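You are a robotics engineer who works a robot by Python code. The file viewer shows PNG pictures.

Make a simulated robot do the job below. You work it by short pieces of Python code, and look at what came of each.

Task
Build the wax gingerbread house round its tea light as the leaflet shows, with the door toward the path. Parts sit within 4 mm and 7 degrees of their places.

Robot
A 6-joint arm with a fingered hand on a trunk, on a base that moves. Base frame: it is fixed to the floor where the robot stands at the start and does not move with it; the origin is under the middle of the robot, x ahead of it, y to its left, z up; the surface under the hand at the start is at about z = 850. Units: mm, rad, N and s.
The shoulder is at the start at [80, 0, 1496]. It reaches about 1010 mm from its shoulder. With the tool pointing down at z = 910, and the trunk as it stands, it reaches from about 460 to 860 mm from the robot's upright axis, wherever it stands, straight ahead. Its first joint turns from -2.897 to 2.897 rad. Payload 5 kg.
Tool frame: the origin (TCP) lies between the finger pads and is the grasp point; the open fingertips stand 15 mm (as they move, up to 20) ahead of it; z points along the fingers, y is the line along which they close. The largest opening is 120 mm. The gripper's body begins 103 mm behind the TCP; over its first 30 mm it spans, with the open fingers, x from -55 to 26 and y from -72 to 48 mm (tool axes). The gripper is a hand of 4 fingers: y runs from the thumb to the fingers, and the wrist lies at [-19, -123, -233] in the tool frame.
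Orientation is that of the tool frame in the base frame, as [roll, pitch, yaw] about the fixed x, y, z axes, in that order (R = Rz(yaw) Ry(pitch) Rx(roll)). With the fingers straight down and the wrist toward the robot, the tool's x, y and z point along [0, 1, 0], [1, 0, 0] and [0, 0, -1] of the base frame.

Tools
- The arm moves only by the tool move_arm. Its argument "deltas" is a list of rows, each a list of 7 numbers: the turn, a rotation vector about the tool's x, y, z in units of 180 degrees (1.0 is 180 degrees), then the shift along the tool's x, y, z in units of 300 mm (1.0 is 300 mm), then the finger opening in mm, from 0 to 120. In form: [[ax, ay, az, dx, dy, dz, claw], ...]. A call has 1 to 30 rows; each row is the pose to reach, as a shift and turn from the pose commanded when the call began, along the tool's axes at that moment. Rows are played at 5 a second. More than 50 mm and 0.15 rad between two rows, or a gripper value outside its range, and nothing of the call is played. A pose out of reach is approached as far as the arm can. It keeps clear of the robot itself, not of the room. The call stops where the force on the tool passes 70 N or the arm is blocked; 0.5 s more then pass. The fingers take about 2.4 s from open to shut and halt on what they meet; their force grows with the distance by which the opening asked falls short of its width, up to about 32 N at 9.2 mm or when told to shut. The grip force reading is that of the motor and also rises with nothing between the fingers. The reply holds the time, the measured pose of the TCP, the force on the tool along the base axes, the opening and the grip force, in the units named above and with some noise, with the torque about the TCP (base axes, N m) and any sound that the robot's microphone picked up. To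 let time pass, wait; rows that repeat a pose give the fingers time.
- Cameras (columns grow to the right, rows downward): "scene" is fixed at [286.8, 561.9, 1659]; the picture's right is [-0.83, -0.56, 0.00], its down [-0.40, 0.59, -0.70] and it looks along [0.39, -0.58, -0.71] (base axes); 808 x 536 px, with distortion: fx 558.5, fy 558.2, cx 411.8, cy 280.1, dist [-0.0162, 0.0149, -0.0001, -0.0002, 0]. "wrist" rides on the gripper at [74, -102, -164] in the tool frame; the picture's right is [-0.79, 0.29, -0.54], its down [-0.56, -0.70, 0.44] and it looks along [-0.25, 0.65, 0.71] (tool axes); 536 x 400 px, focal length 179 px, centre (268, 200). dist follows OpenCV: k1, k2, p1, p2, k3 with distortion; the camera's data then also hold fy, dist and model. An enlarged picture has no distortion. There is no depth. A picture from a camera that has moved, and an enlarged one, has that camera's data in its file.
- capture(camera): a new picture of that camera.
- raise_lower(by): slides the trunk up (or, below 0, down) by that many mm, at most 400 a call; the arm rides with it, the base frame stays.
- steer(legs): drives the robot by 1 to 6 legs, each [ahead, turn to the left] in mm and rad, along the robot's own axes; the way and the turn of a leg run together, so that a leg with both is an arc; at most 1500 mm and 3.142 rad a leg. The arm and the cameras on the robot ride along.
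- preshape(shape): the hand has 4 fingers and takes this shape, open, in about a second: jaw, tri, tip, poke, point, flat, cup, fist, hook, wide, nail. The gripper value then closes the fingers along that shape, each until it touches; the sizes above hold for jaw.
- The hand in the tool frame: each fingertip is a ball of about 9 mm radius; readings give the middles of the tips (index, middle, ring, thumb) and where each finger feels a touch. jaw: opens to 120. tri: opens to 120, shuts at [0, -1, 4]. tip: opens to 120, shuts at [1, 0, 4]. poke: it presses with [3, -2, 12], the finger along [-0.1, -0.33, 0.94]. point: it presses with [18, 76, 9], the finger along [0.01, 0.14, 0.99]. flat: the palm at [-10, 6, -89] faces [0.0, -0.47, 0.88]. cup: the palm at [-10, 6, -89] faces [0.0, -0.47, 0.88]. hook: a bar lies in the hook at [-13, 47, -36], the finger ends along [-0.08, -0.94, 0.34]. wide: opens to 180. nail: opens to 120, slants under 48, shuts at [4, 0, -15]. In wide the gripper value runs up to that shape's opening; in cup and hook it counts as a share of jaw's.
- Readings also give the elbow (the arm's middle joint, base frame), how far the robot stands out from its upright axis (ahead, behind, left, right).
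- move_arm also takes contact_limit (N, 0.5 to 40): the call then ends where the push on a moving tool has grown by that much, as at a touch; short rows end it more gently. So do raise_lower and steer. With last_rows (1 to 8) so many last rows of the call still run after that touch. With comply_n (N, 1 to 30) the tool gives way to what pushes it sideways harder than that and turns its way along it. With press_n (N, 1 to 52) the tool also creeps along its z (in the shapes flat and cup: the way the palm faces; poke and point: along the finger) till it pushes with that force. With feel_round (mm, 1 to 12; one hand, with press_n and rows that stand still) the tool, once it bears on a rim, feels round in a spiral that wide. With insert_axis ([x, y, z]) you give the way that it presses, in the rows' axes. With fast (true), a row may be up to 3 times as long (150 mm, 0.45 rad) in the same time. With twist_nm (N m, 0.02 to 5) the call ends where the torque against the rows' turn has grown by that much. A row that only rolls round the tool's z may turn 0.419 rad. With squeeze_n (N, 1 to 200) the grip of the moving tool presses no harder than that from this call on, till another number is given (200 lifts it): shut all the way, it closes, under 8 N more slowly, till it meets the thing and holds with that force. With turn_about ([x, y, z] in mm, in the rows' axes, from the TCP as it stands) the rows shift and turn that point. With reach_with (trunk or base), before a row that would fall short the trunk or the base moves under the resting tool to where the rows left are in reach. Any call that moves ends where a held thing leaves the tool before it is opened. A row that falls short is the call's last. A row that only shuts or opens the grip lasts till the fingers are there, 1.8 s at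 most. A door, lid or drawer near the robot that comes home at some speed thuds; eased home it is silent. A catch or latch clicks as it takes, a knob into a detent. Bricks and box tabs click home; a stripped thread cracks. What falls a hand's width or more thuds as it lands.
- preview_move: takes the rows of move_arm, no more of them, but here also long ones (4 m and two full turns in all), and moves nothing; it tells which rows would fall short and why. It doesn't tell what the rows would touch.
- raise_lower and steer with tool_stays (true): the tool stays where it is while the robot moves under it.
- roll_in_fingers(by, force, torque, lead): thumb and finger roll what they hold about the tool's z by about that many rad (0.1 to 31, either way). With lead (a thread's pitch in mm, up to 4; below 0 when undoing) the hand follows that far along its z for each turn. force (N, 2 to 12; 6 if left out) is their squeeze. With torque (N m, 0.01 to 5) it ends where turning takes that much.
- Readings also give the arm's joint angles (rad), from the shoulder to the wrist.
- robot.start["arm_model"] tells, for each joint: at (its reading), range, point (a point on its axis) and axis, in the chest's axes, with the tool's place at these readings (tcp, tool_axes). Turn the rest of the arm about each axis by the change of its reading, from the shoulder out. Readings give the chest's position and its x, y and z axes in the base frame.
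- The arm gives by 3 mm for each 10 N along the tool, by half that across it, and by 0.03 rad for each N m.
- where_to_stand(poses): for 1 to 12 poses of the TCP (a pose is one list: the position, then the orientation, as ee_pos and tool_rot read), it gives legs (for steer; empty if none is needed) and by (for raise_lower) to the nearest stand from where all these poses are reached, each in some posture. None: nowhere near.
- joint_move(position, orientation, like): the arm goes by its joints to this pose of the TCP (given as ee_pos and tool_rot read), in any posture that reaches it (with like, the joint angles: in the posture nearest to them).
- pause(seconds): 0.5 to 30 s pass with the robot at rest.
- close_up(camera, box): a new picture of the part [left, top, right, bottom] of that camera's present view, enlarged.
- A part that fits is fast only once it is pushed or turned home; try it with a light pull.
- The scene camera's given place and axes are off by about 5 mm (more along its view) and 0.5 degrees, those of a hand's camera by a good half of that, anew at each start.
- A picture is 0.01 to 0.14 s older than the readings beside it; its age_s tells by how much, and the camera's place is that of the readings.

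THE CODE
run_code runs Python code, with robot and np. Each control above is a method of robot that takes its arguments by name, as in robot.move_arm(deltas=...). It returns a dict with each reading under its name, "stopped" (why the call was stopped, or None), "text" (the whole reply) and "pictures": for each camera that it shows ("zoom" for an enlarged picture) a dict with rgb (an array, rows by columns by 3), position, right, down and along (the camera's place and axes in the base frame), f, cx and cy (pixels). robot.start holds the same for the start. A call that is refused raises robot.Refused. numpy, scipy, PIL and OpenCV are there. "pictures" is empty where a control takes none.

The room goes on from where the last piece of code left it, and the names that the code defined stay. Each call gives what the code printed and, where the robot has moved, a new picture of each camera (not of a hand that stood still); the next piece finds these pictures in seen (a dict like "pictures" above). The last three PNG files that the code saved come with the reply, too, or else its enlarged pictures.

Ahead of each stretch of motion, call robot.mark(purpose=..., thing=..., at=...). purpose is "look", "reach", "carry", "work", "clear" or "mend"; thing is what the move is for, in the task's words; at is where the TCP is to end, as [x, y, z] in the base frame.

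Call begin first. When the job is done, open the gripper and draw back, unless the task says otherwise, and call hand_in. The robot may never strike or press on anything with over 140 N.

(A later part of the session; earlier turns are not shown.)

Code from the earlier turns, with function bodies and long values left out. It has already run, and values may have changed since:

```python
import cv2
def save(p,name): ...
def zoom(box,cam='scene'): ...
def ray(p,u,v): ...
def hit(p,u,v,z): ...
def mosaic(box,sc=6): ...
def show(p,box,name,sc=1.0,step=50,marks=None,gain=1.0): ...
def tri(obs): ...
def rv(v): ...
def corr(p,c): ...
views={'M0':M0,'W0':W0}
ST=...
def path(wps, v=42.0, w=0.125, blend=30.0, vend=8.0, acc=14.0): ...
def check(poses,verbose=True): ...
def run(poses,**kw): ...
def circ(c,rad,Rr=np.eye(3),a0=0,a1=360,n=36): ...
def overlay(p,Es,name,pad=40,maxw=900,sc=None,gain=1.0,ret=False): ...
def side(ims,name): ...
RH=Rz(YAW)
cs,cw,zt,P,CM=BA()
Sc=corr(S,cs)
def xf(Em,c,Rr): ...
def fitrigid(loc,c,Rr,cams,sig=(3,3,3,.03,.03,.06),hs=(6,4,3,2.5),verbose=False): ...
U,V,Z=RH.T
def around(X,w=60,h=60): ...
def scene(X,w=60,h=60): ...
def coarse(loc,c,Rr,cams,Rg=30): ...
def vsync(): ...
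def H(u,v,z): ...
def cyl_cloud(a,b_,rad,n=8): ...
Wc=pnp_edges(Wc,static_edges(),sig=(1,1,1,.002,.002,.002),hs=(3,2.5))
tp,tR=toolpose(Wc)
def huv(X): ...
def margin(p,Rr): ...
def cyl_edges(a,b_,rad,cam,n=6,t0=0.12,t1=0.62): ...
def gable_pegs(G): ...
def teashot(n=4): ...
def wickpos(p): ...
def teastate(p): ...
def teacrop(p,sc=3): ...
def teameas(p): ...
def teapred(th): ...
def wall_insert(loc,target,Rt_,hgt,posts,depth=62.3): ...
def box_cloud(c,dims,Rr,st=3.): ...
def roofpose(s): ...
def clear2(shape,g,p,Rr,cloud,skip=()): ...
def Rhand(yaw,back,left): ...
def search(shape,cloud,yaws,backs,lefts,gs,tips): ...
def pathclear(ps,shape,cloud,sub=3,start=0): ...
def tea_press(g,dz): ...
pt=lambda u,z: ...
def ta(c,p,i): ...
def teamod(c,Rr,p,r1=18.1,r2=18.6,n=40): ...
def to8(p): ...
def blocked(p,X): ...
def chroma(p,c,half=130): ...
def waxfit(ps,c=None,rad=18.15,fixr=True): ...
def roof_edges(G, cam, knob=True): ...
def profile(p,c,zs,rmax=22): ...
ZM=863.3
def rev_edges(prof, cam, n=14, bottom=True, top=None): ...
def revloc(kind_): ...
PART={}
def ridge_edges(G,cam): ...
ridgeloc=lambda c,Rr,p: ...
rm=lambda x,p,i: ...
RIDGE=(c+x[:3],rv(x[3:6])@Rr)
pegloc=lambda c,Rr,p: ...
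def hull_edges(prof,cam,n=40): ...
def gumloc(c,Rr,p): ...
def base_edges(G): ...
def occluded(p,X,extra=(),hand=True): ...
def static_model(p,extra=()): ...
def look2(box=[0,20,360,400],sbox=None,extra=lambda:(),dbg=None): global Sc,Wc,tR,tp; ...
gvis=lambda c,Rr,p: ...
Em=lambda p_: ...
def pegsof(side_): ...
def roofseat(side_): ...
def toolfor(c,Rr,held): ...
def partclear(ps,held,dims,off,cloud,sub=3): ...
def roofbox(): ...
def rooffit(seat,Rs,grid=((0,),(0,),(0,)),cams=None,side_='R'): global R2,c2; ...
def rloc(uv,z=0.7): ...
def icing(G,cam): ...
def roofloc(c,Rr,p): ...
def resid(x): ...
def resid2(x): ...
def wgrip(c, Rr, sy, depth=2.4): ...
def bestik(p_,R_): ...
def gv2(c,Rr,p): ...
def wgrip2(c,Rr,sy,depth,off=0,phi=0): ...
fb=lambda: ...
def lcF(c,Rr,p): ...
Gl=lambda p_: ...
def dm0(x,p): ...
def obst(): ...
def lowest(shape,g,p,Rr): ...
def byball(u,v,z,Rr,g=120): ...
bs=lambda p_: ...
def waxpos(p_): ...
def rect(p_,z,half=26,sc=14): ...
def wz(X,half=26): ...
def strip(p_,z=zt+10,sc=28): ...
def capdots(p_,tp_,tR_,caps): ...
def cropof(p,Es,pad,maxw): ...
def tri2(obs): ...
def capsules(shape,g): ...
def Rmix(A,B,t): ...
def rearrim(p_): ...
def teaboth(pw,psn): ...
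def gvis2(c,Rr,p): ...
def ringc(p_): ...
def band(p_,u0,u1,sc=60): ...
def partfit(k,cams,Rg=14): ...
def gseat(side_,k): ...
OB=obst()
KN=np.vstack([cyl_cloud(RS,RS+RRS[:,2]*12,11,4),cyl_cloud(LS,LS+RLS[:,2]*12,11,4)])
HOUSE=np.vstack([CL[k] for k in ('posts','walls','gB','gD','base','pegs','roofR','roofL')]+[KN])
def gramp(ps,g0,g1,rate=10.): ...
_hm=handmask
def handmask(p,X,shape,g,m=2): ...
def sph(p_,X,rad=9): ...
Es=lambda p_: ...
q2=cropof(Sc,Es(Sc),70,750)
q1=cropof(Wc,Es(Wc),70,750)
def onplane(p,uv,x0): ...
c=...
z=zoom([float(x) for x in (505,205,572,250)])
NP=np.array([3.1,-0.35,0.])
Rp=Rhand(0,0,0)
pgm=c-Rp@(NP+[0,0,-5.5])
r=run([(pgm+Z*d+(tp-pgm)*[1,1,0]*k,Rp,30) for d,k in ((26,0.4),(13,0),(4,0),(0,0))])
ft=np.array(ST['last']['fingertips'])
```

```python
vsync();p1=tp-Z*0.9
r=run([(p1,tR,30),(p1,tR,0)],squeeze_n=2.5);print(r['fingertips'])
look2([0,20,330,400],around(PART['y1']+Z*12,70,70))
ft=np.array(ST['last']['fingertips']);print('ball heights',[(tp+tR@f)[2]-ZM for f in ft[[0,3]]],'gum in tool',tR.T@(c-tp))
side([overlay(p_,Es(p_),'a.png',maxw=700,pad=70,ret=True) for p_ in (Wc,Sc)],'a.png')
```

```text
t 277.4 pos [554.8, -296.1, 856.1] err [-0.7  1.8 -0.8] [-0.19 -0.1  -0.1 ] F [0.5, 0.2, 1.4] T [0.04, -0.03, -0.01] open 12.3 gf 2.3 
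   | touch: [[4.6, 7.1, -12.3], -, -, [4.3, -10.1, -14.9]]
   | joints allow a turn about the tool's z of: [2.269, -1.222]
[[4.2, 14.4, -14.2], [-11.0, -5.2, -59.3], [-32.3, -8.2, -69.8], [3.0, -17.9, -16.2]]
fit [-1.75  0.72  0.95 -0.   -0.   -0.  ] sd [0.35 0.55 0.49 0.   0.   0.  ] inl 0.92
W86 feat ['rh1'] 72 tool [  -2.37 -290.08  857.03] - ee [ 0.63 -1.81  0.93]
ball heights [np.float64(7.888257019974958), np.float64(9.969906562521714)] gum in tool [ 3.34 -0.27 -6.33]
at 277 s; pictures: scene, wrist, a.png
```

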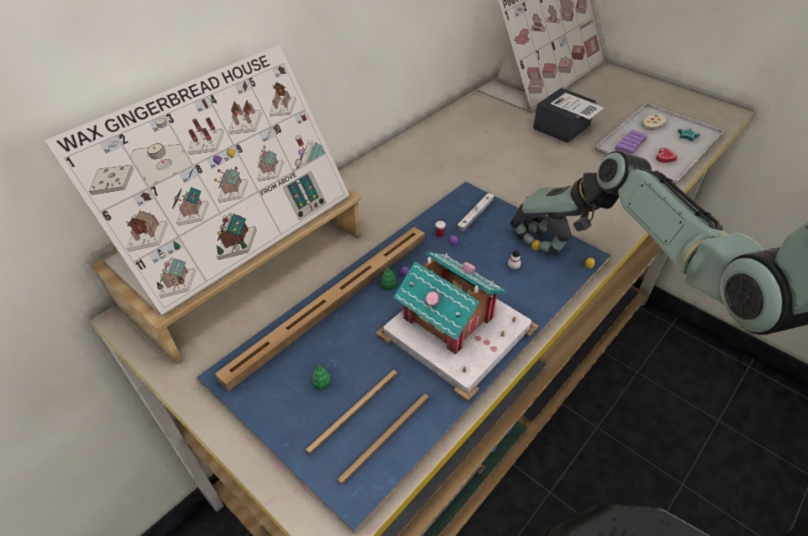

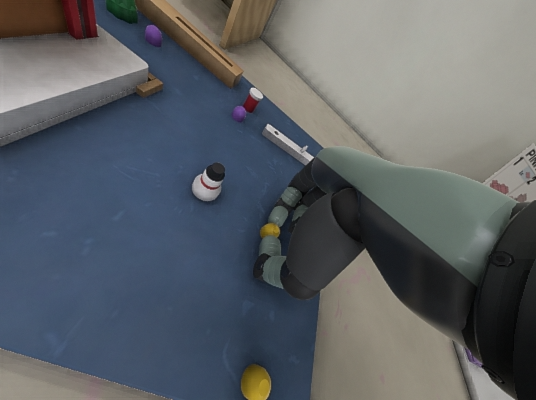

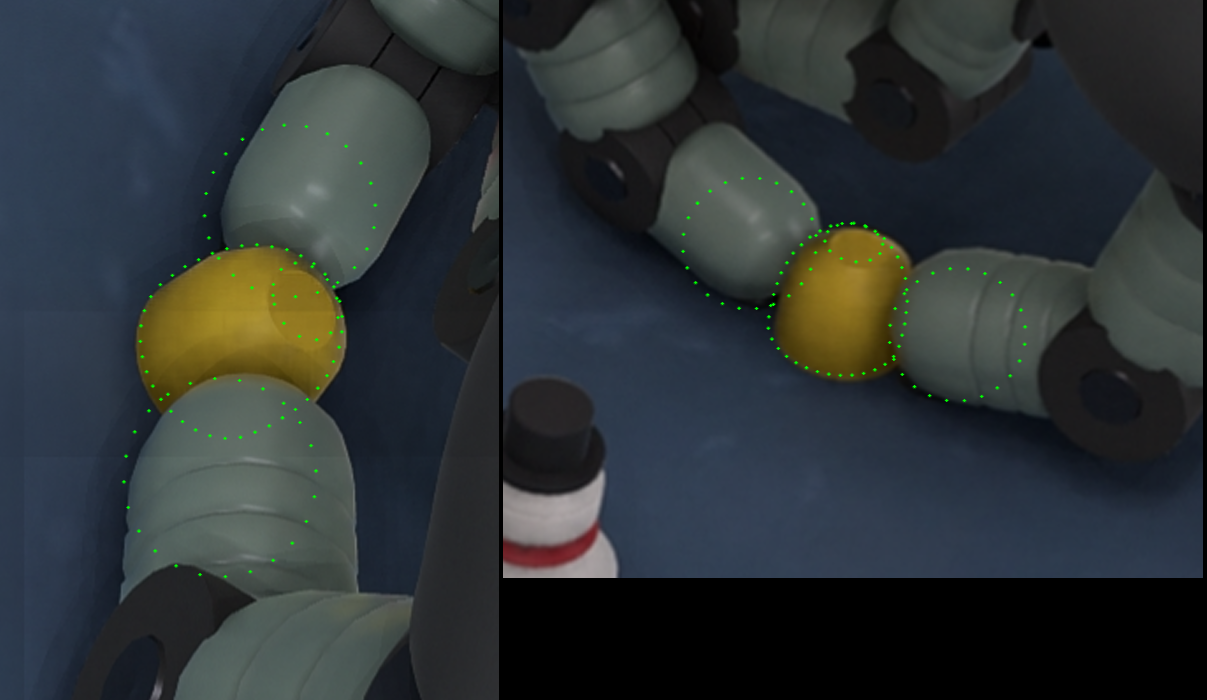

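```python
def gumh(c,Rr,p):
    E=gumloc(c,Rr,p);X=E[:,:3]@Rr.T+c;ft=np.array(ST['last']['fingertips']);hid=np.zeros(len(E),bool)
    o=p['position'];d1=o-X;Ln=np.linalg.norm(d1,axis=1);d1/=Ln[:,None]
    for a,b_,rad in ((ft[0],ft[0]+[0,19,-8],8.6),(ft[3],ft[3]+[0,-27,-12],10.8),(ft[0]+[0,19,-8],ft[0]+[2,30,-35],10.5),(ft[3]+[0,-27,-12],[0,-52,-65],12.5)):
        for t in np.linspace(0,1,8):
            q=tp+tR@(a+(np.array(b_)-a)*t)-X;s=(q*d1).sum(1);hid|=(s>-3)&(np.linalg.norm(q-s[:,None]*d1,axis=1)<rad+0.4)
    return E[~hid]
def gumfit(c0_,R0_,cams,Rg=8):
    c=coarse(gumh,c0_,R0_,cams,Rg);c,Rr=fitrigid(gumh,c,R0_,cams,sig=(2,2,2,.1,.1,1e-4));c,Rr=fitrigid(gumh,c,Rr,cams,sig=(2,2,2,.1,.1,1e-4),hs=(3,2.5),verbose=True)
    print('in tool',(tR.T@(c-tp)).round(2),'axis in tool',(tR.T@Rr[:,2]).round(3));return c,Rr
cg0,Rg0=gumfit(c,np.eye(3),[Wc,Sc]);heldg=(tR.T@(cg0-tp),tR.T@Rg0)
vsync();p0=tp.copy();XS,NS=gseat('R','D')
robot.mark(purpose='carry',thing='yellow gumdrop',at=(XS+NS*10).tolist())
r=run([(p0+Z*d,tR,0) for d in (5,13,19)]);print(r['fingertips'])
look2([0,20,330,400],around(PART['y1']+Z*28,70,70))
cg1,Rg1=gumfit(tp+tR@heldg[0],tR@heldg[1],[Wc,Sc])
side([overlay(p_,[xf(gumh(cg1,Rg1,p_),cg1,Rg1)],'a.png',maxw=600,pad=70,ret=True) for p_ in (Wc,Sc)],'a.png')
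```

```text
fit [ 0.03 -0.01  0.   -0.   -0.    0.  ] sd [0.22 0.18 0.3  0.01 0.02 0.  ] inl 0.65
in tool [ 3.45 -1.33 -6.34] axis in tool [-0.   -0.01 -1.  ]
t 278.5 pos [554.7, -296.0, 875.2] err [-0.7  1.9 -0.8] [-0.12  0.02 -0.02] F [-0.1, -0.4, -0.4] T [0.04, 0.02, 0.02] open 11.9 gf 2.6 
   | touch: [[2.5, 6.9, -12.5], -, -, [3.5, -10.6, -14.9]]
   | joints allow a turn about the tool's z of: [2.443, -1.222]
[[4.2, 14.4, -14.2], [-10.9, -4.7, -60.7], [-32.7, -6.5, -71.1], [2.0, -18.2, -16.0]]
fit [-0.65  0.29  0.45  0.   -0.   -0.  ] sd [0.34 0.53 0.49 0.   0.   0.  ] inl 0.92
W87 feat ['rh1'] 88 tool [  -2.3  -289.57  875.56] - ee [ 0.86 -1.42  0.36]
fit [ 0.   -0.02 -0.05  0.    0.    0.  ] sd [0.23 0.18 0.29 0.01 0.02 0.  ] inl 0.63
in tool [ 3.18 -1.25 -5.19] axis in tool [ 0.01  0.03 -1.  ]
at 278 s; pictures: scene, wrist, a.png
```

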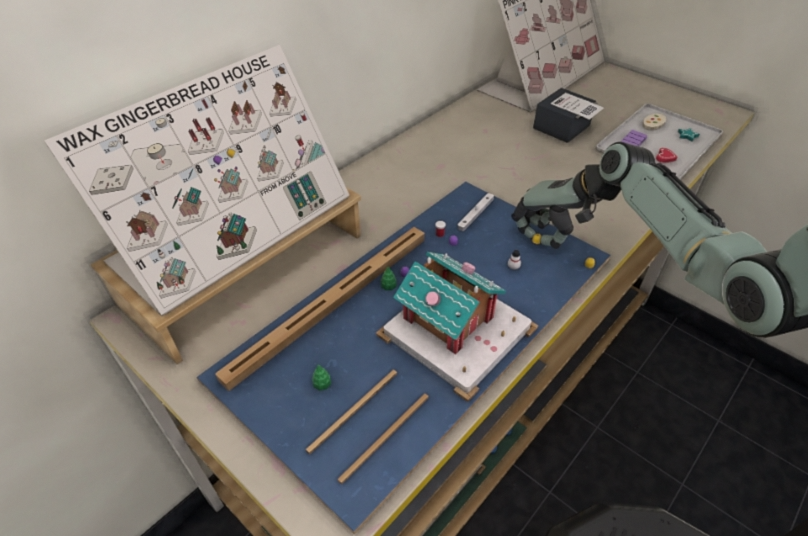

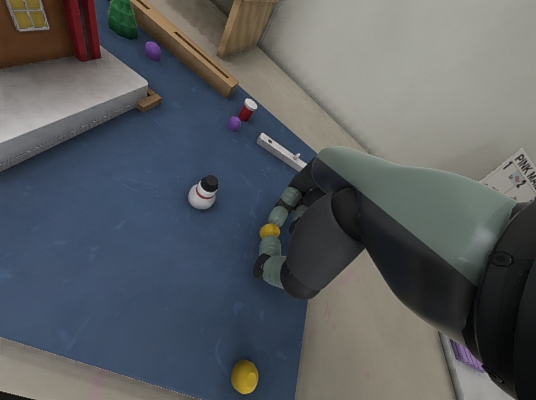

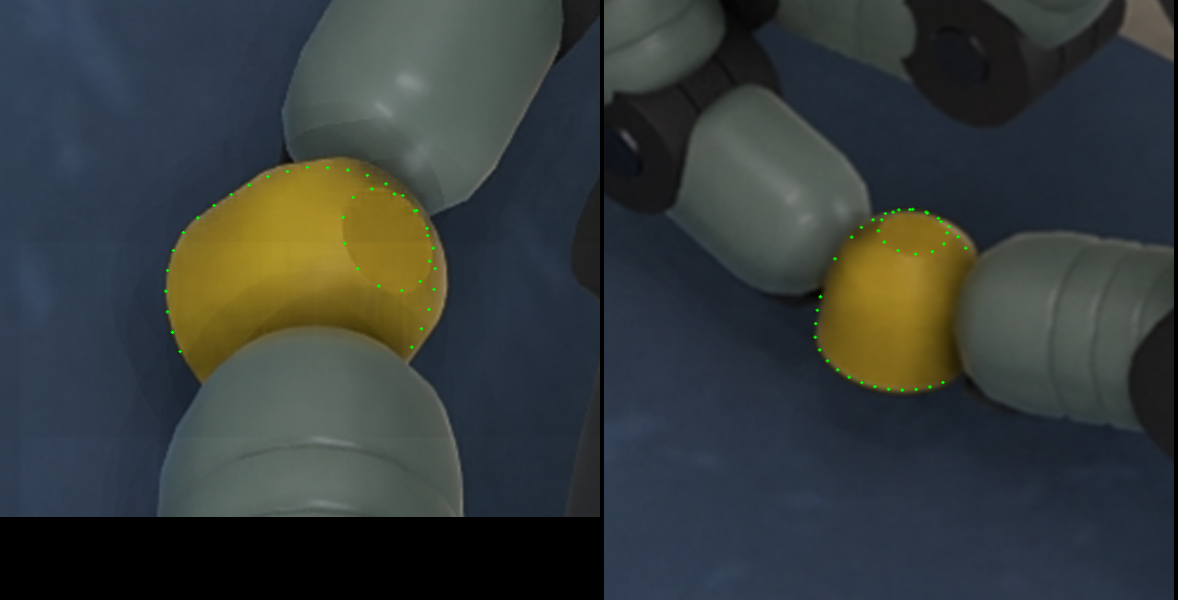

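```python
def handcrop(k,box=(252,205,296,255)):
    p=views[k];l,t,r_,b=box;x0=int(round((l-268)*6+p['cx']));y0=int(round((t-200)*6+p['cy']));return p['rgb'][y0:y0+(b-t)*6,x0:x0+(r_-l)*6]
def slipview(ka,kb):
    A,B=handcrop(ka),handcrop(kb);up=lambda im:cv2.resize(im,None,fx=2.2,fy=2.2,interpolation=cv2.INTER_CUBIC)
    d=np.stack([A.mean(2),B.mean(2),B.mean(2)],-1);side([up(A),up(B),up(np.clip(d*1.8,0,255).astype(np.uint8))],'a.png')
slipview('W86','W87')
for k in ('W86','W87'):
    A=handcrop(k).astype(float);m=(A[...,0]-A[...,2])>45;ys,xs=np.nonzero(m);print(k,m.sum(),xs.mean().round(2),ys.mean().round(2),xs.min(),xs.max(),ys.min())
```

```text
W86 7604 107.72 153.09 49 166 109
W87 7575 105.79 153.91 47 165 110
at 278 s; pictures: a.png
```

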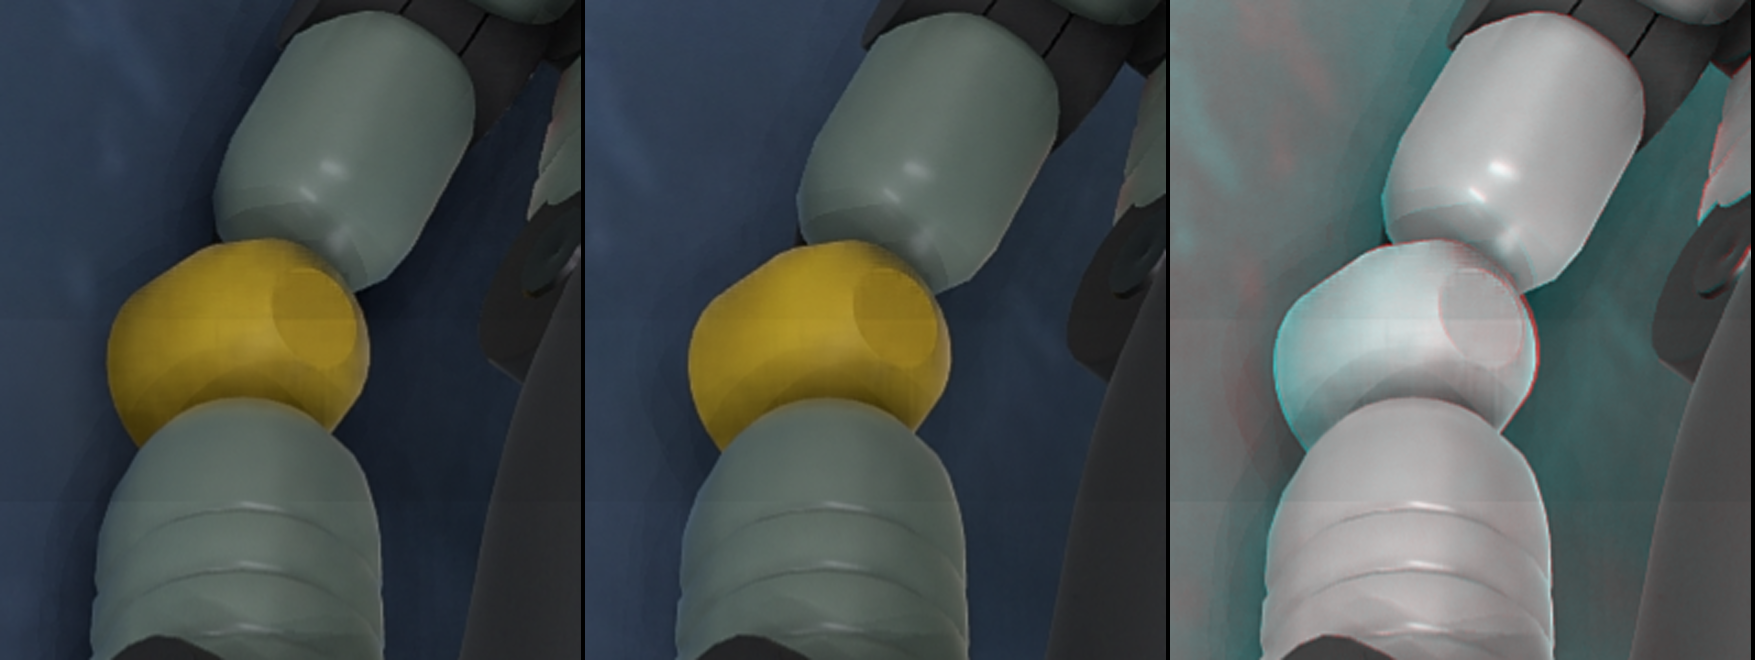

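```python
_caps2=capsules
def capsules(shape,g):
    if shape!='nail': return _caps2(shape,g)
    if g>48: return _caps2('tip',g)
    h=g/2+9;A=np.array
    it,ii,ip_,im_=A([3.3,h,-15]),A([2.8,h+19,-23]),A([4,h+27,-50]),A([12,30,-92]);tt,ti,tm,tc=A([3,-h,-16.2]),A([2.6,-h-27.5,-28]),A([1,-h-32,-68]),A([0,-50,-110])
    C=[(it,ii,8.8),(ii,ip_,10),(ip_,im_,12),(ii-[3,0,0],ii+[3,0,0],9.5),(tt,ti,10.2),(ti,tm,12),(tm,tc,19),(ti-[3,0,0],ti+[3,0,0],11)]
    return C+_caps2('tip',g)[8:]
handmask=_hm
def gumtool(X,n,Rt,heldg,d):
    # tool pose that puts the held gumdrop's foot d over X with its axis on n
    a=Rt@heldg[1][:,2];ax=np.cross(a,n);Rt=rv(ax/max(np.linalg.norm(ax),1e-9)*np.arcsin(min(1,np.linalg.norm(ax))))@Rt
    return X+n*d-Rt@heldg[0],Rt
heldg=(np.array([3.4,-1.3,-5.2]),np.diag([1.,-1,-1]))
for y in (-45,-38,-30):
    p_,R_=gumtool(XS,NS,Rhand(y,0,-40),heldg,0);print(y,clear2('nail',14,p_,R_,KN),clear2('nail',30,p_,R_,KN))
pp,Rp=gumtool(XS,NS,Rhand(-38,0,-40),heldg,16.5)
vsync()
wps=[(tp+Z*62+V*14,Rmix(tR,Rp,0.15),0),(pp+NS*30-V*8,Rmix(tR,Rp,0.95),0),(pp,Rp,0)]
ps=path(wps,v=48,w=0.14,blend=28,vend=12,acc=18);w,q=check(ps)
cl=np.vstack([HOUSE,OB['snow']]);hc=pathclear([(a,b_,14) for a,b_,g in ps],'nail',cl);print(hc)
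if w<0.5 and min(hc[1:])>7:
    robot.mark(purpose='carry',thing='yellow gumdrop',at=pp.tolist())
    r=run(ps);print(r['fingertips'])
```

```text
-45 (12.9, 3) (14.4, 3)
-38 (8.7, 3) (9.4, 3)
-30 (4.2, 3) (3.7, 3)
rows 10 ikerr 0.00 maxdq 0.18 margin 0.49 [ 0.41 -0.02  0.    1.9   0.36 -1.45  0.6 ]
[57.1, 56.3, 56.6, 55.1, 61.7, 74.1, 56.7, 39.1, 22.1, 12.2]
t 280.8 pos [537.1, -54.0, 974.2] err [-0.1  1.6 -2.7] [-0.29 -0.21  0.06] F [-0.2, 0.6, -0.3] T [0.03, -0.01, 0.03] open 11.8 gf 2.6 
   | touch: [[4.4, 7.3, -12.8], -, -, [3.7, -9.8, -14.9]]
   | joints allow a turn about the tool's z of: [1.047, -2.269]
[[4.2, 14.4, -14.2], [-10.9, -4.7, -60.7], [-32.7, -6.5, -71.1], [2.0, -18.2, -16.0]]
at 281 s; pictures: scene, wrist
```

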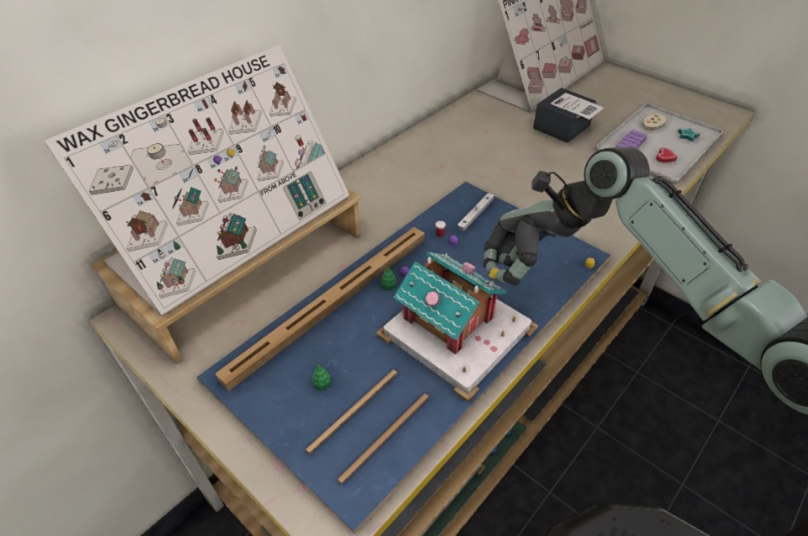

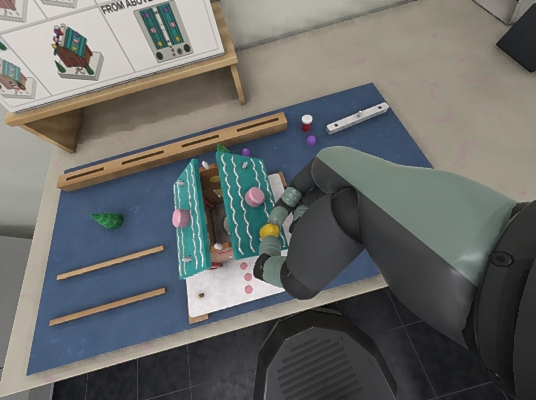

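```python
look2([160,80,400,330],around(H(-10,-10,965),120,110))
print([ (k,(lambda A:(lambda m:(np.nonzero(m)[1].mean().round(2),np.nonzero(m)[0].mean().round(2)))((A[...,0]-A[...,2])>45))(handcrop(k).astype(float))) for k in ('W87',list(views)[-1])])
cg1,Rg1=gumfit(tp+tR@heldg[0],tR@heldg[1],[Wc,Sc])
def pegE(s,k,p_):
    a,d=pegsof(s)[0 if k=='B' else 1];return cyl_edges(a,a+d*16,2.85,p_['position'],t0=0.38,t1=0.7)
def greport(c,Rr,X,n):
    e2=np.cross(n,U);B_=np.c_[U,e2,n];print('foot offset (u,across,normal)',(B_.T@(c-X)).round(2),'axis',np.degrees(B_.T@Rr[:,2])[:2].round(1))
greport(cg1,Rg1,XS,NS)
def tipE(s,k,p_):
    a,d=pegsof(s)[0 if k=='B' else 1];return circ(a+d*16,1.2,np.c_[U,np.cross(d,U),d],n=6)
side([overlay(p_,[xf(gumh(cg1,Rg1,p_),cg1,Rg1)]+[f(s,k,p_) for f in (pegE,tipE) for s,k in (('R','D'),('R','B'),('L','D'),('L','B'))],'a.png',maxw=800,pad=50,ret=True) for p_ in (Wc,Sc)],'a.png')
```

```text
fit [ 0.51 -0.09  0.31  0.    0.    0.  ] sd [0.58 0.28 0.23 0.   0.   0.  ] inl 0.95
W88 feat ['dot1', 'dot2', 'dot3', 'rh1', 'rh2'] 277 tool [-50.19 -49.96 976.47] - ee [1.62 0.35 2.27]
[('W87', (np.float64(105.79), np.float64(153.91))), ('W88', (np.float64(104.58), np.float64(154.53)))]
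fit [ 0.01 -0.01 -0.01  0.    0.    0.  ] sd [0.16 0.13 0.16 0.01 0.02 0.  ] inl 0.62
in tool [ 3.67 -1.74 -6.16] axis in tool [ 0.01  0.03 -1.  ]
foot offset (u,across,normal) [ 0.99  1.85 15.76] axis [ 1.1 -0.5]
at 281 s; pictures: a.png
```

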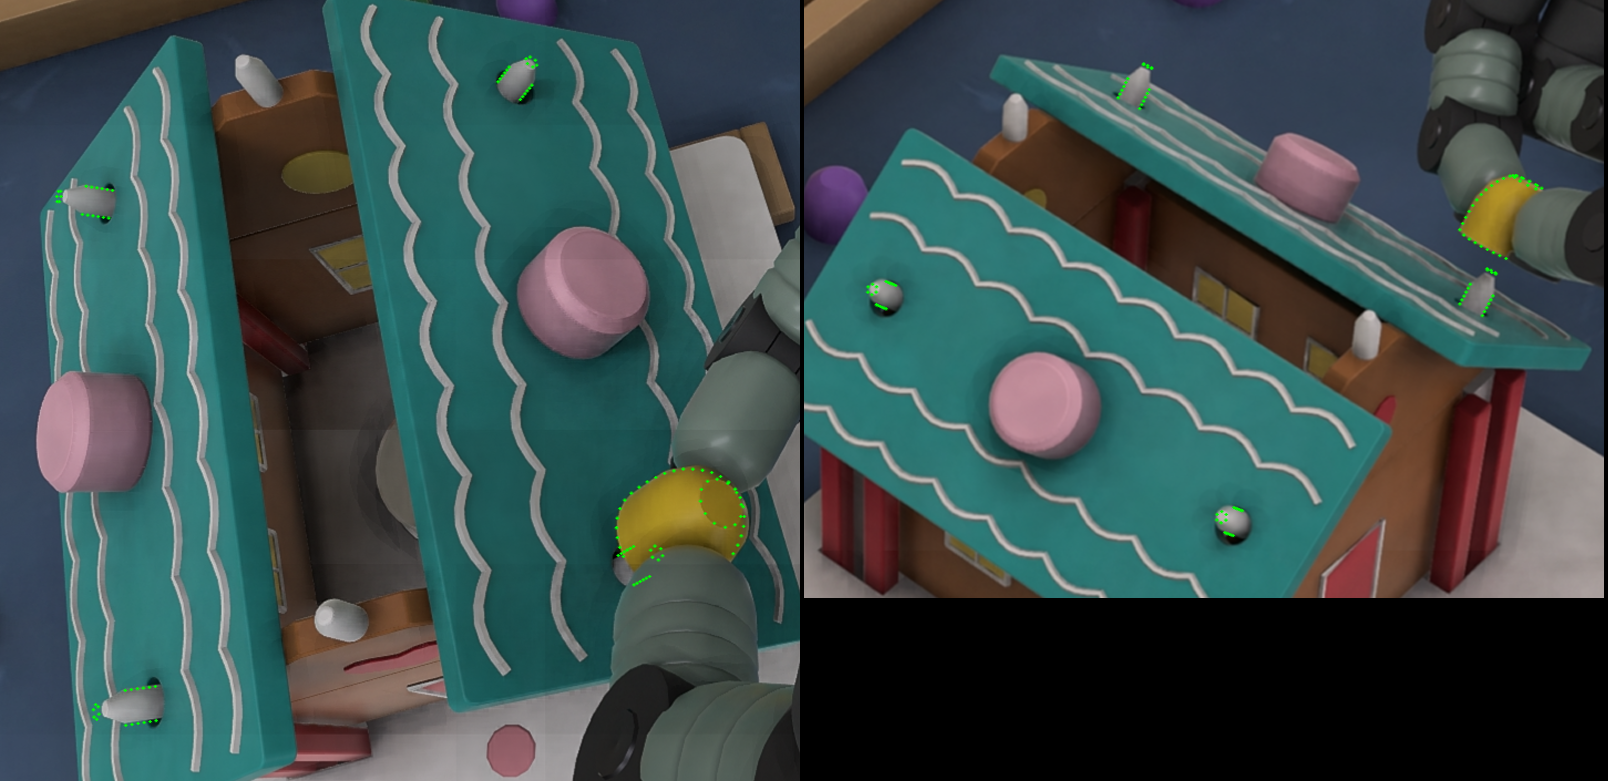

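```python
def gumins(cg1,Rg1,X,n,end=0.9,g=0,lim=3):
    hg=(tR.T@(cg1-tp),tR.T@Rg1);d0=(cg1-X)@n
    p2,R1=gumtool(X,n,tR,hg,end);vsync()
    top=d0-end;ds=[max(top-3.2,11.2-end)]
    while ds[-1]>0: ds.append(max(0,ds[-1]-(4.2 if ds[-1]>5 else 3.4)))
    return run([(p2+n*d,R1,g) for d in ds],contact_limit=lim),hg
robot.mark(purpose='carry',thing='yellow gumdrop',at=XS.tolist())
r,heldg=gumins(cg1,Rg1,XS,NS)
look2([160,80,400,330],around(H(-10,-10,965),120,110))
cg1,Rg1=gumfit(tp+tR@heldg[0],tR@heldg[1],[Wc,Sc]);greport(cg1,Rg1,XS,NS)
side([overlay(p_,[xf(gumh(cg1,Rg1,p_),cg1,Rg1)],'a.png',maxw=600,pad=90,ret=True) for p_ in (Wc,Sc)],'a.png')
```

```text
t 281.9 pos [536.4, -45.9, 963.1] err [-2.5 -0.4 -0.8] [0.16 0.52 0.33] F [0.4, 0.6, -0.2] T [0.02, -0.04, -0.01] open 11.8 gf 2.4 
   | touch: [[4.3, 7.1, -13.5], -, -, [2.5, -10.0, -14.7]]
   | joints allow a turn about the tool's z of: [1.047, -2.443]
fit [ 0.53 -0.11  0.36  0.    0.    0.  ] sd [0.55 0.26 0.24 0.   0.   0.  ] inl 0.94
W89 feat ['dot1', 'dot2', 'dot3', 'rh1', 'rh2'] 256 tool [-51.72 -42.71 963.9 ] - ee [ 1.73 -0.36  0.8 ]
fit [-0.05  0.05  0.1   0.01  0.   -0.  ] sd [0.15 0.13 0.16 0.02 0.02 0.  ] inl 0.67
in tool [ 3.9  -1.79 -6.14] axis in tool [-0.02  0.04 -1.  ]
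foot offset (u,across,normal) [-0.5  -0.43  1.43] axis [-0.1 -1.7]
at 282 s; pictures: scene, wrist, a.png
```

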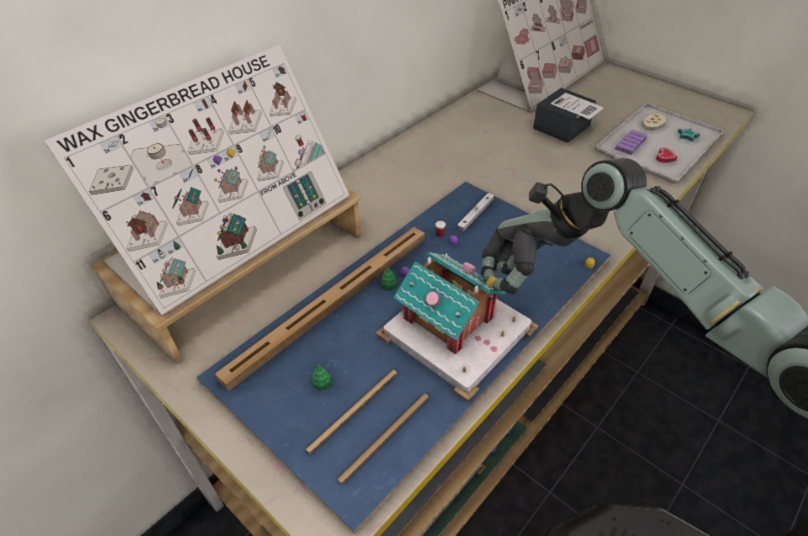

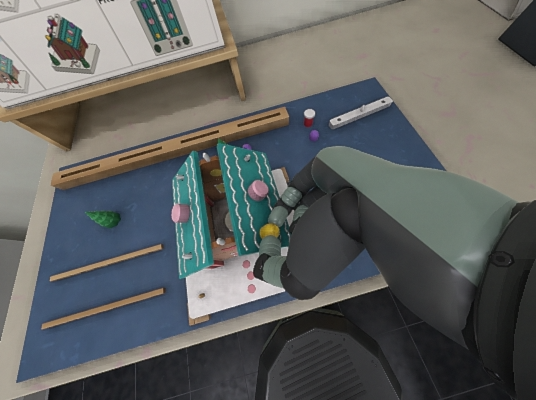

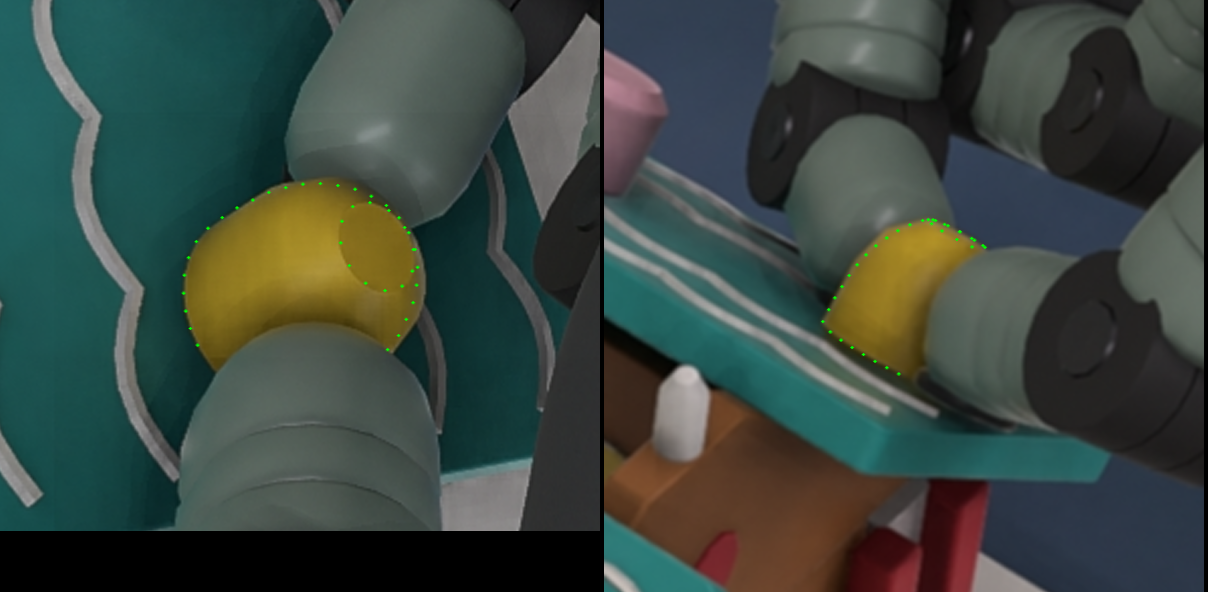

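```python
S_=corr(mosaic([340,215,440,320]),cs)
save(S_['rgb'],'s.png')
p_=CM['W88'];show(p_,[0,0,p_['rgb'].shape[1],520],'a.png',sc=1.0,step=100)
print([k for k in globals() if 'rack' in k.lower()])
```

```text
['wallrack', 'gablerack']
at 282 s; pictures: s.png, a.png
```

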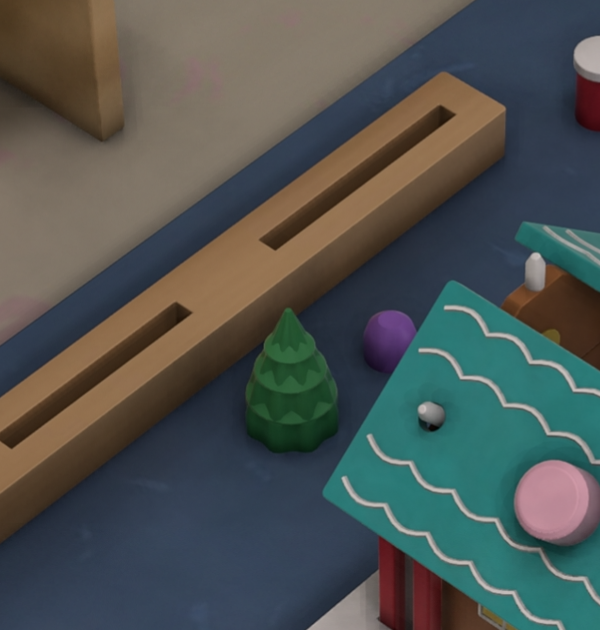

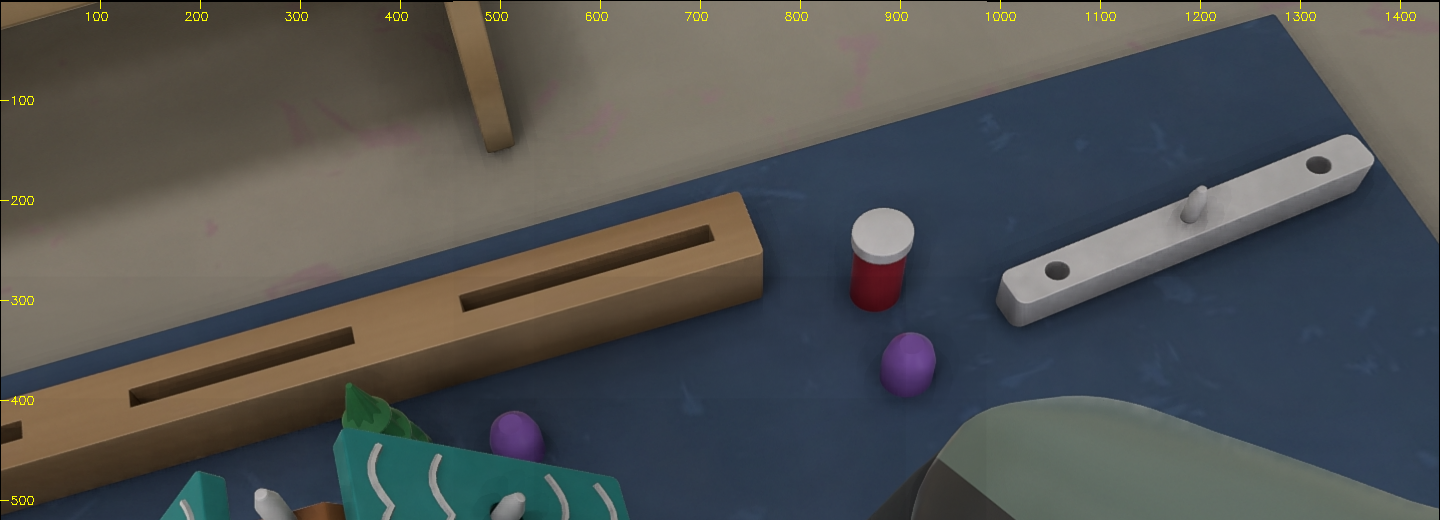

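```python
p_=CM['W88']
a,e=tri([(S_,(505,107)),(p_,(763,251))]);b_,e2=tri([(S_,(444,71)),(p_,(739,191))]);print(huv(a),e,huv(b_),e2,huv(hit(p_,763,295,ZM)),huv(hit(p_,0,467,a[2])))
ha=huv(a);RACK=box_cloud(H(ha[0]+15.5,ha[1]+150,(ZM+ha[2])/2),[32,300,ha[2]-ZM],RH,3)
for k,cams in (('pu1',[CM['W88'],CM['W89']]),('chim',[CM['W88'],CM['W89']]),('tree1',[S_])):
    loc={'p':gumloc,'c':revloc('chim'),'t':revloc('tree')}[k[0]];c,_=fitrigid(loc,PART[k],np.eye(3),cams,sig=(3,3,.15,1e-4,1e-4,1e-4));print(k,c-PART[k])
c,_=fitrigid(gumloc,PART['pu2'],np.eye(3),[CM['W85'],CM['W86'],CM['W87']],sig=(3,3,.15,1e-4,1e-4,1e-4));print('pu2',c-PART['pu2'])
print(RIDGE)
RC=box_cloud(np.array([711.2,-317.4,869.6]),[16,136.4,12],np.eye(3));OB=obst();OB['ridge']=np.vstack([RC,cyl_cloud([711.2,-317.4,875],[711.2,-317.4,888],3,3)]);OB['rack']=RACK
DONE=['y1']
def world(excl=()): return np.vstack([HOUSE]+[OB[k] for k in OB if k not in excl and k not in DONE])
def nailpose(c,yaw,zoff=-6.0):
    Rr=Rhand(yaw,0,0);return c-Rr@np.array([3.3,-1.0,zoff]),Rr
for k in ('pu1','pu2','y2'):
    cl=world([k]);cl=cl[np.linalg.norm(cl-PART[k],axis=1)<260];out=[]
    for y in range(-90,61,10):
        p1,R1=nailpose(PART[k],y);out.append((y,min(clear2('nail',24,p1+Z*d,R1,cl) for d in (0,15,30,50)),margin(p1,R1)[:8]))
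    print(k,out)
```

```text
[ 182.82 -145.59  884.83] [np.float64(0.015425629089893221), np.float64(0.01542562908997691)] [ 211.02 -145.39  885.37] [np.float64(0.18337817883290636), np.float64(0.18337817883263688)] [ 183.17 -145.74  863.3 ] [183.31 128.27 884.83]
pu1 [ 0.22 -0.1   0.02]
chim [ 0.08  0.03 -0.01]
tree1 [ 0.23 -0.78  0.  ]
pu2 [-0.55 -0.26 -0.09]
(array([ 711.23, -317.39,  875.61]), array([[ 0., -1., -0.],
       [ 1.,  0.,  0.],
       [-0., -0.,  1.]]))
pu1 [(-90, (-4.0, 3), 'e12 m0.1'), (-80, (-4.9, 1), 'e0 m0.34'), (-70, (-4.9, 1), 'e0 m0.61'), (-60, (-4.2, 3), 'e0 m0.76'), (-50, (-1.8, 3), 'e0 m0.85'), (-40, (3.8, 3), 'e0 m0.91'), (-30, (-2.3, 3), 'e0 m0.95'), (-20, (-6.8, 0), 'e0 m0.95'), (-10, (-7.9, 1), 'e0 m0.94'), (0, (-7.5, 0), 'e0 m0.89'), (10, (-8.2, 1), 'e0 m0.82'), (20, (-5.2, 3), 'e0 m0.71'), (30, (1.0, 3), 'e0 m0.55'), (40, (2.4, 12), 'e2 m0.17'), (50, (0.1, 12), 'e16 m0.1'), (60, (1.3, 12), 'e30 m0.1')]
pu2 [(-90, (-10.9, 5), 'e29 m0.1'), (-80, (-9.5, 5), 'e15 m0.1'), (-70, (-6.7, 7), 'e2 m0.17'), (-60, (0.1, 4), 'e0 m0.56'), (-50, (-1.8, 3), 'e0 m0.72'), (-40, (-6.5, 1), 'e0 m0.82'), (-30, (-8.7, 1), 'e0 m0.89'), (-20, (-8.5, 1), 'e0 m0.93'), (-10, (-9.5, 1), 'e0 m0.95'), (0, (-8.8, 1), 'e0 m0.93'), (10, (-9.4, 1), 'e0 m0.90'), (20, (-8.9, 1), 'e0 m0.83'), (30, (-9.1, 1), 'e0 m0.73'), (40, (-6.7, 3), 'e0 m0.57'), (50, (-2.6, 3), 'e1 m0.17'), (60, (-6.2, 1), 'e15 m0.1')]
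y2 [(-90, (99.7, 16), 'e0 m0.65'), (-80, (105.9, 16), 'e0 m0.76'), (-70, (115.7, 16), 'e0 m0.87'), (-60, (124.4, 7), 'e0 m0.94'), (-50, (131.8, 4), 'e0 m0.92'), (-40, (129.6, 14), 'e0 m0.92'), (-30, (123.1, 3), 'e0 m0.93'), (-20, (116.0, 3), 'e0 m0.95'), (-10, (108.6, 2), 'e0 m0.96'), (0, (101.0, 2), 'e0 m0.87'), (10, (94.4, 2), 'e0 m0.78'), (20, (89.1, 2), 'e0 m0.69'), (30, (85.5, 2), 'e0 m0.59'), (40, (84.0, 2), 'e0 m0.51'), (50, (84.6, 2), 'e0 m0.43'), (60, (86.8, 13), 'e0 m0.37')]
at 282 s; pictures: none, as the robot has not moved
```

```python
def treecloud(c): return np.vstack([cyl_cloud(c+Z*z,c+Z*(z+.1),rad,1) for z,rad in ((0,15.6),(5,15.3),(11,14.8),(14,14),(18,12.8),(23,11.3),(26,10.4),(30,9),(34,7.5),(38,5.6),(43,3.6),(49.5,1))])
PART['tree1']=PART['tree1']+[0.2,-0.6,0];PART['pu2']=PART['pu2']+[-0.3,-0.15,0.1]
OB['tree1']=treecloud(PART['tree1']);OB['tree2']=treecloud(PART['tree2'])
for k,ys in (('pu1',range(-46,-33,2)),('pu2',range(-62,-49,2))):
    cl=world([k]);cl=cl[np.linalg.norm(cl-PART[k],axis=1)<260]
    print(k,[(y,min(clear2('nail',22,nailpose(PART[k],y)[0]+Z*d,nailpose(PART[k],y)[1],cl) for d in (0,8,15,30,50))) for y in ys])
def addgum(name,X,n): OB[name]=cyl_cloud(X,X+n*16,9,4)
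def leave_and_go(n,wps,gopen,gnext,thing_from,thing_to,cl,shape='nail',need=6,back=(0.8,),v=48):
    vsync();sav=dict(ST);p0=tp-n*back[0];R0_=tR.copy()
    ps0=[(p0,R0_,sav['g']),(p0,R0_,gopen)] if back[0] else [(p0,R0_,gopen)]
    ST['p']=p0;ST['g']=gopen
    ps=path(wps,v=v,w=0.145,blend=22,vend=12,acc=18);w,q=check(ps)
    ps=[(a,b_,gopen if i<3 else gnext) for i,(a,b_,g) in enumerate(ps)];hc=pathclear(ps,shape,cl);print(hc);ST.update(sav)
    if not(w<0.5 and min(hc[2:])>need): print('NOT RUN');return None
    robot.mark(purpose='clear',thing=thing_from,at=(p0+n*25).tolist())
    r=run(ps0)
    robot.mark(purpose='reach',thing=thing_to,at=ps[-1][0].tolist())
    r=run(ps);print(r['fingertips']);return r
pg1,Rg1_=nailpose(PART['pu1'],-39);pre=pg1+Z*30
wps=[(tp+NS*36,tR,22),(pre+Z*50-U*25+V*8,Rmix(tR,Rg1_,0.9),22),(pre,Rg1_,22)]
vsync();ST['g']=22;ps=path(wps,v=48,w=0.145,blend=22,vend=12,acc=18);check(ps);print(pathclear(ps,'nail',world()));ST['g']=0
```

```text
pu1 [(-46, (0.7, 3)), (-44, (1.8, 3)), (-42, (3.1, 3)), (-40, (3.3, 3)), (-38, (2.1, 3)), (-36, (0.8, 3)), (-34, (-0.5, 3))]
pu2 [(-62, (1.0, 4)), (-60, (2.0, 4)), (-58, (2.9, 4)), (-56, (2.2, 3)), (-54, (1.1, 3)), (-52, (0.1, 3)), (-50, (-1.0, 3))]
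rows 9 ikerr 0.00 maxdq 0.16 margin 0.54 [ 0.25  0.43  0.    1.08 -0.39 -0.97  0.69]
[8.1, 19.4, 32.6, 36.7, 44.2, 56.9, 39.4, 18.8, 9.4]
at 282 s; pictures: none, as the robot has not moved
```

```python
pg1,Rg1_=nailpose(PART['pu1'],-40.5);pre=pg1+Z*30
wps=[(tp+NS*36,tR,22),(pre+Z*50-U*25+V*8,Rmix(tR,Rg1_,0.9),22),(pre,Rg1_,22)]
r=leave_and_go(NS,wps,22,22,'yellow gumdrop','purple gumdrop',world())
addgum('gRD',XS,NS)
```

```text
rows 9 ikerr 0.00 maxdq 0.16 margin 0.54 [ 0.25  0.43  0.    1.07 -0.41 -0.98  0.73]
[7.7, 18.9, 32.3, 36.4, 43.6, 56.3, 39.8, 19.2, 9.8]
t 283.5 pos [535.9, -45.6, 962.6] err [-2.3  0.2 -0.7] [-0.01  0.09  0.18] F [0.1, -1.2, -0.2] T [-0.03, 0.02, -0.01] open 22.5 gf 0.1 
   | joints allow a turn about the tool's z of: [1.047, -2.443]
t 285.8 pos [699.8, -211.6, 886.7] err [-1.8 -0.9 -0.7] [-0.15 -0.14  0.31] F [-0.4, 0.6, 0.5] T [-0.02, 0.0, -0.05] open 23.0 gf 0.0 
   | joints allow a turn about the tool's z of: [0.698, -1.396]
[[4.2, 20.5, -14.5], [-11.4, -5.2, -55.3], [-33.3, -8.2, -65.5], [3.1, -20.5, -15.6]]
at 286 s; pictures: scene, wrist
```

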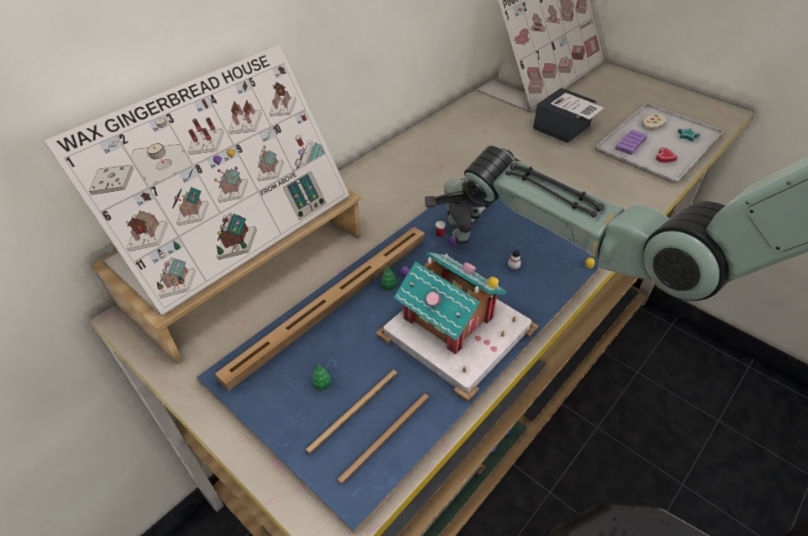

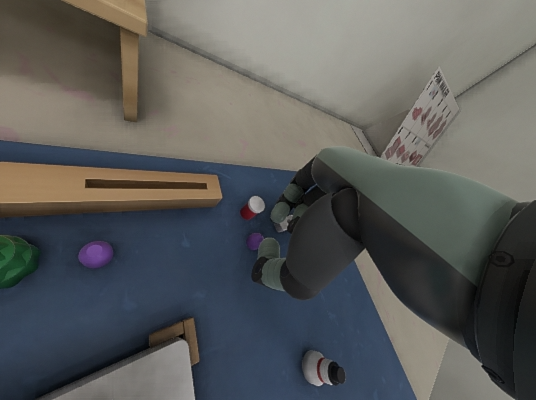

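```python
look2([60,130,330,400],around(PART['pu1']+Z*20,80,80))
cg,_=gumfit(PART['pu1'],np.eye(3),[Wc,Sc]);print(cg-PART['pu1'])
S2=scene(XS+NS*8,40,40);cy,Ry=fitrigid(gumloc,XS,np.c_[U,np.cross(NS,U),NS],[S2,Wc],sig=(2,2,2,.1,.1,1e-4));greport(cy,Ry,XS,NS)
side([overlay(p_,[xf(gumh(cg,np.eye(3),p_),cg,np.eye(3))],'a.png',maxw=520,pad=150,ret=True) for p_ in (Wc,Sc)]+[overlay(S2,[xf(gumloc(cy,Ry,S2),cy,Ry)],'a.png',maxw=420,pad=50,ret=True)],'a.png')
```

```text
W90 feat ['rh1'] 39 tool [ 131.74 -185.18  889.01] - ee [2.06 0.57 2.31]
fit [-0.34  0.05 -0.1   0.02  0.06 -0.  ] sd [0.19 0.3  0.5  0.03 0.03 0.  ] inl 0.70
in tool [ 2.96 -2.71 25.33] axis in tool [ 0.12  0.13 -0.98]
[-1.07  0.62  0.26]
foot offset (u,across,normal) [-1.03 -0.45  0.51] axis [-1.7  0.9]
at 286 s; pictures: a.png
```

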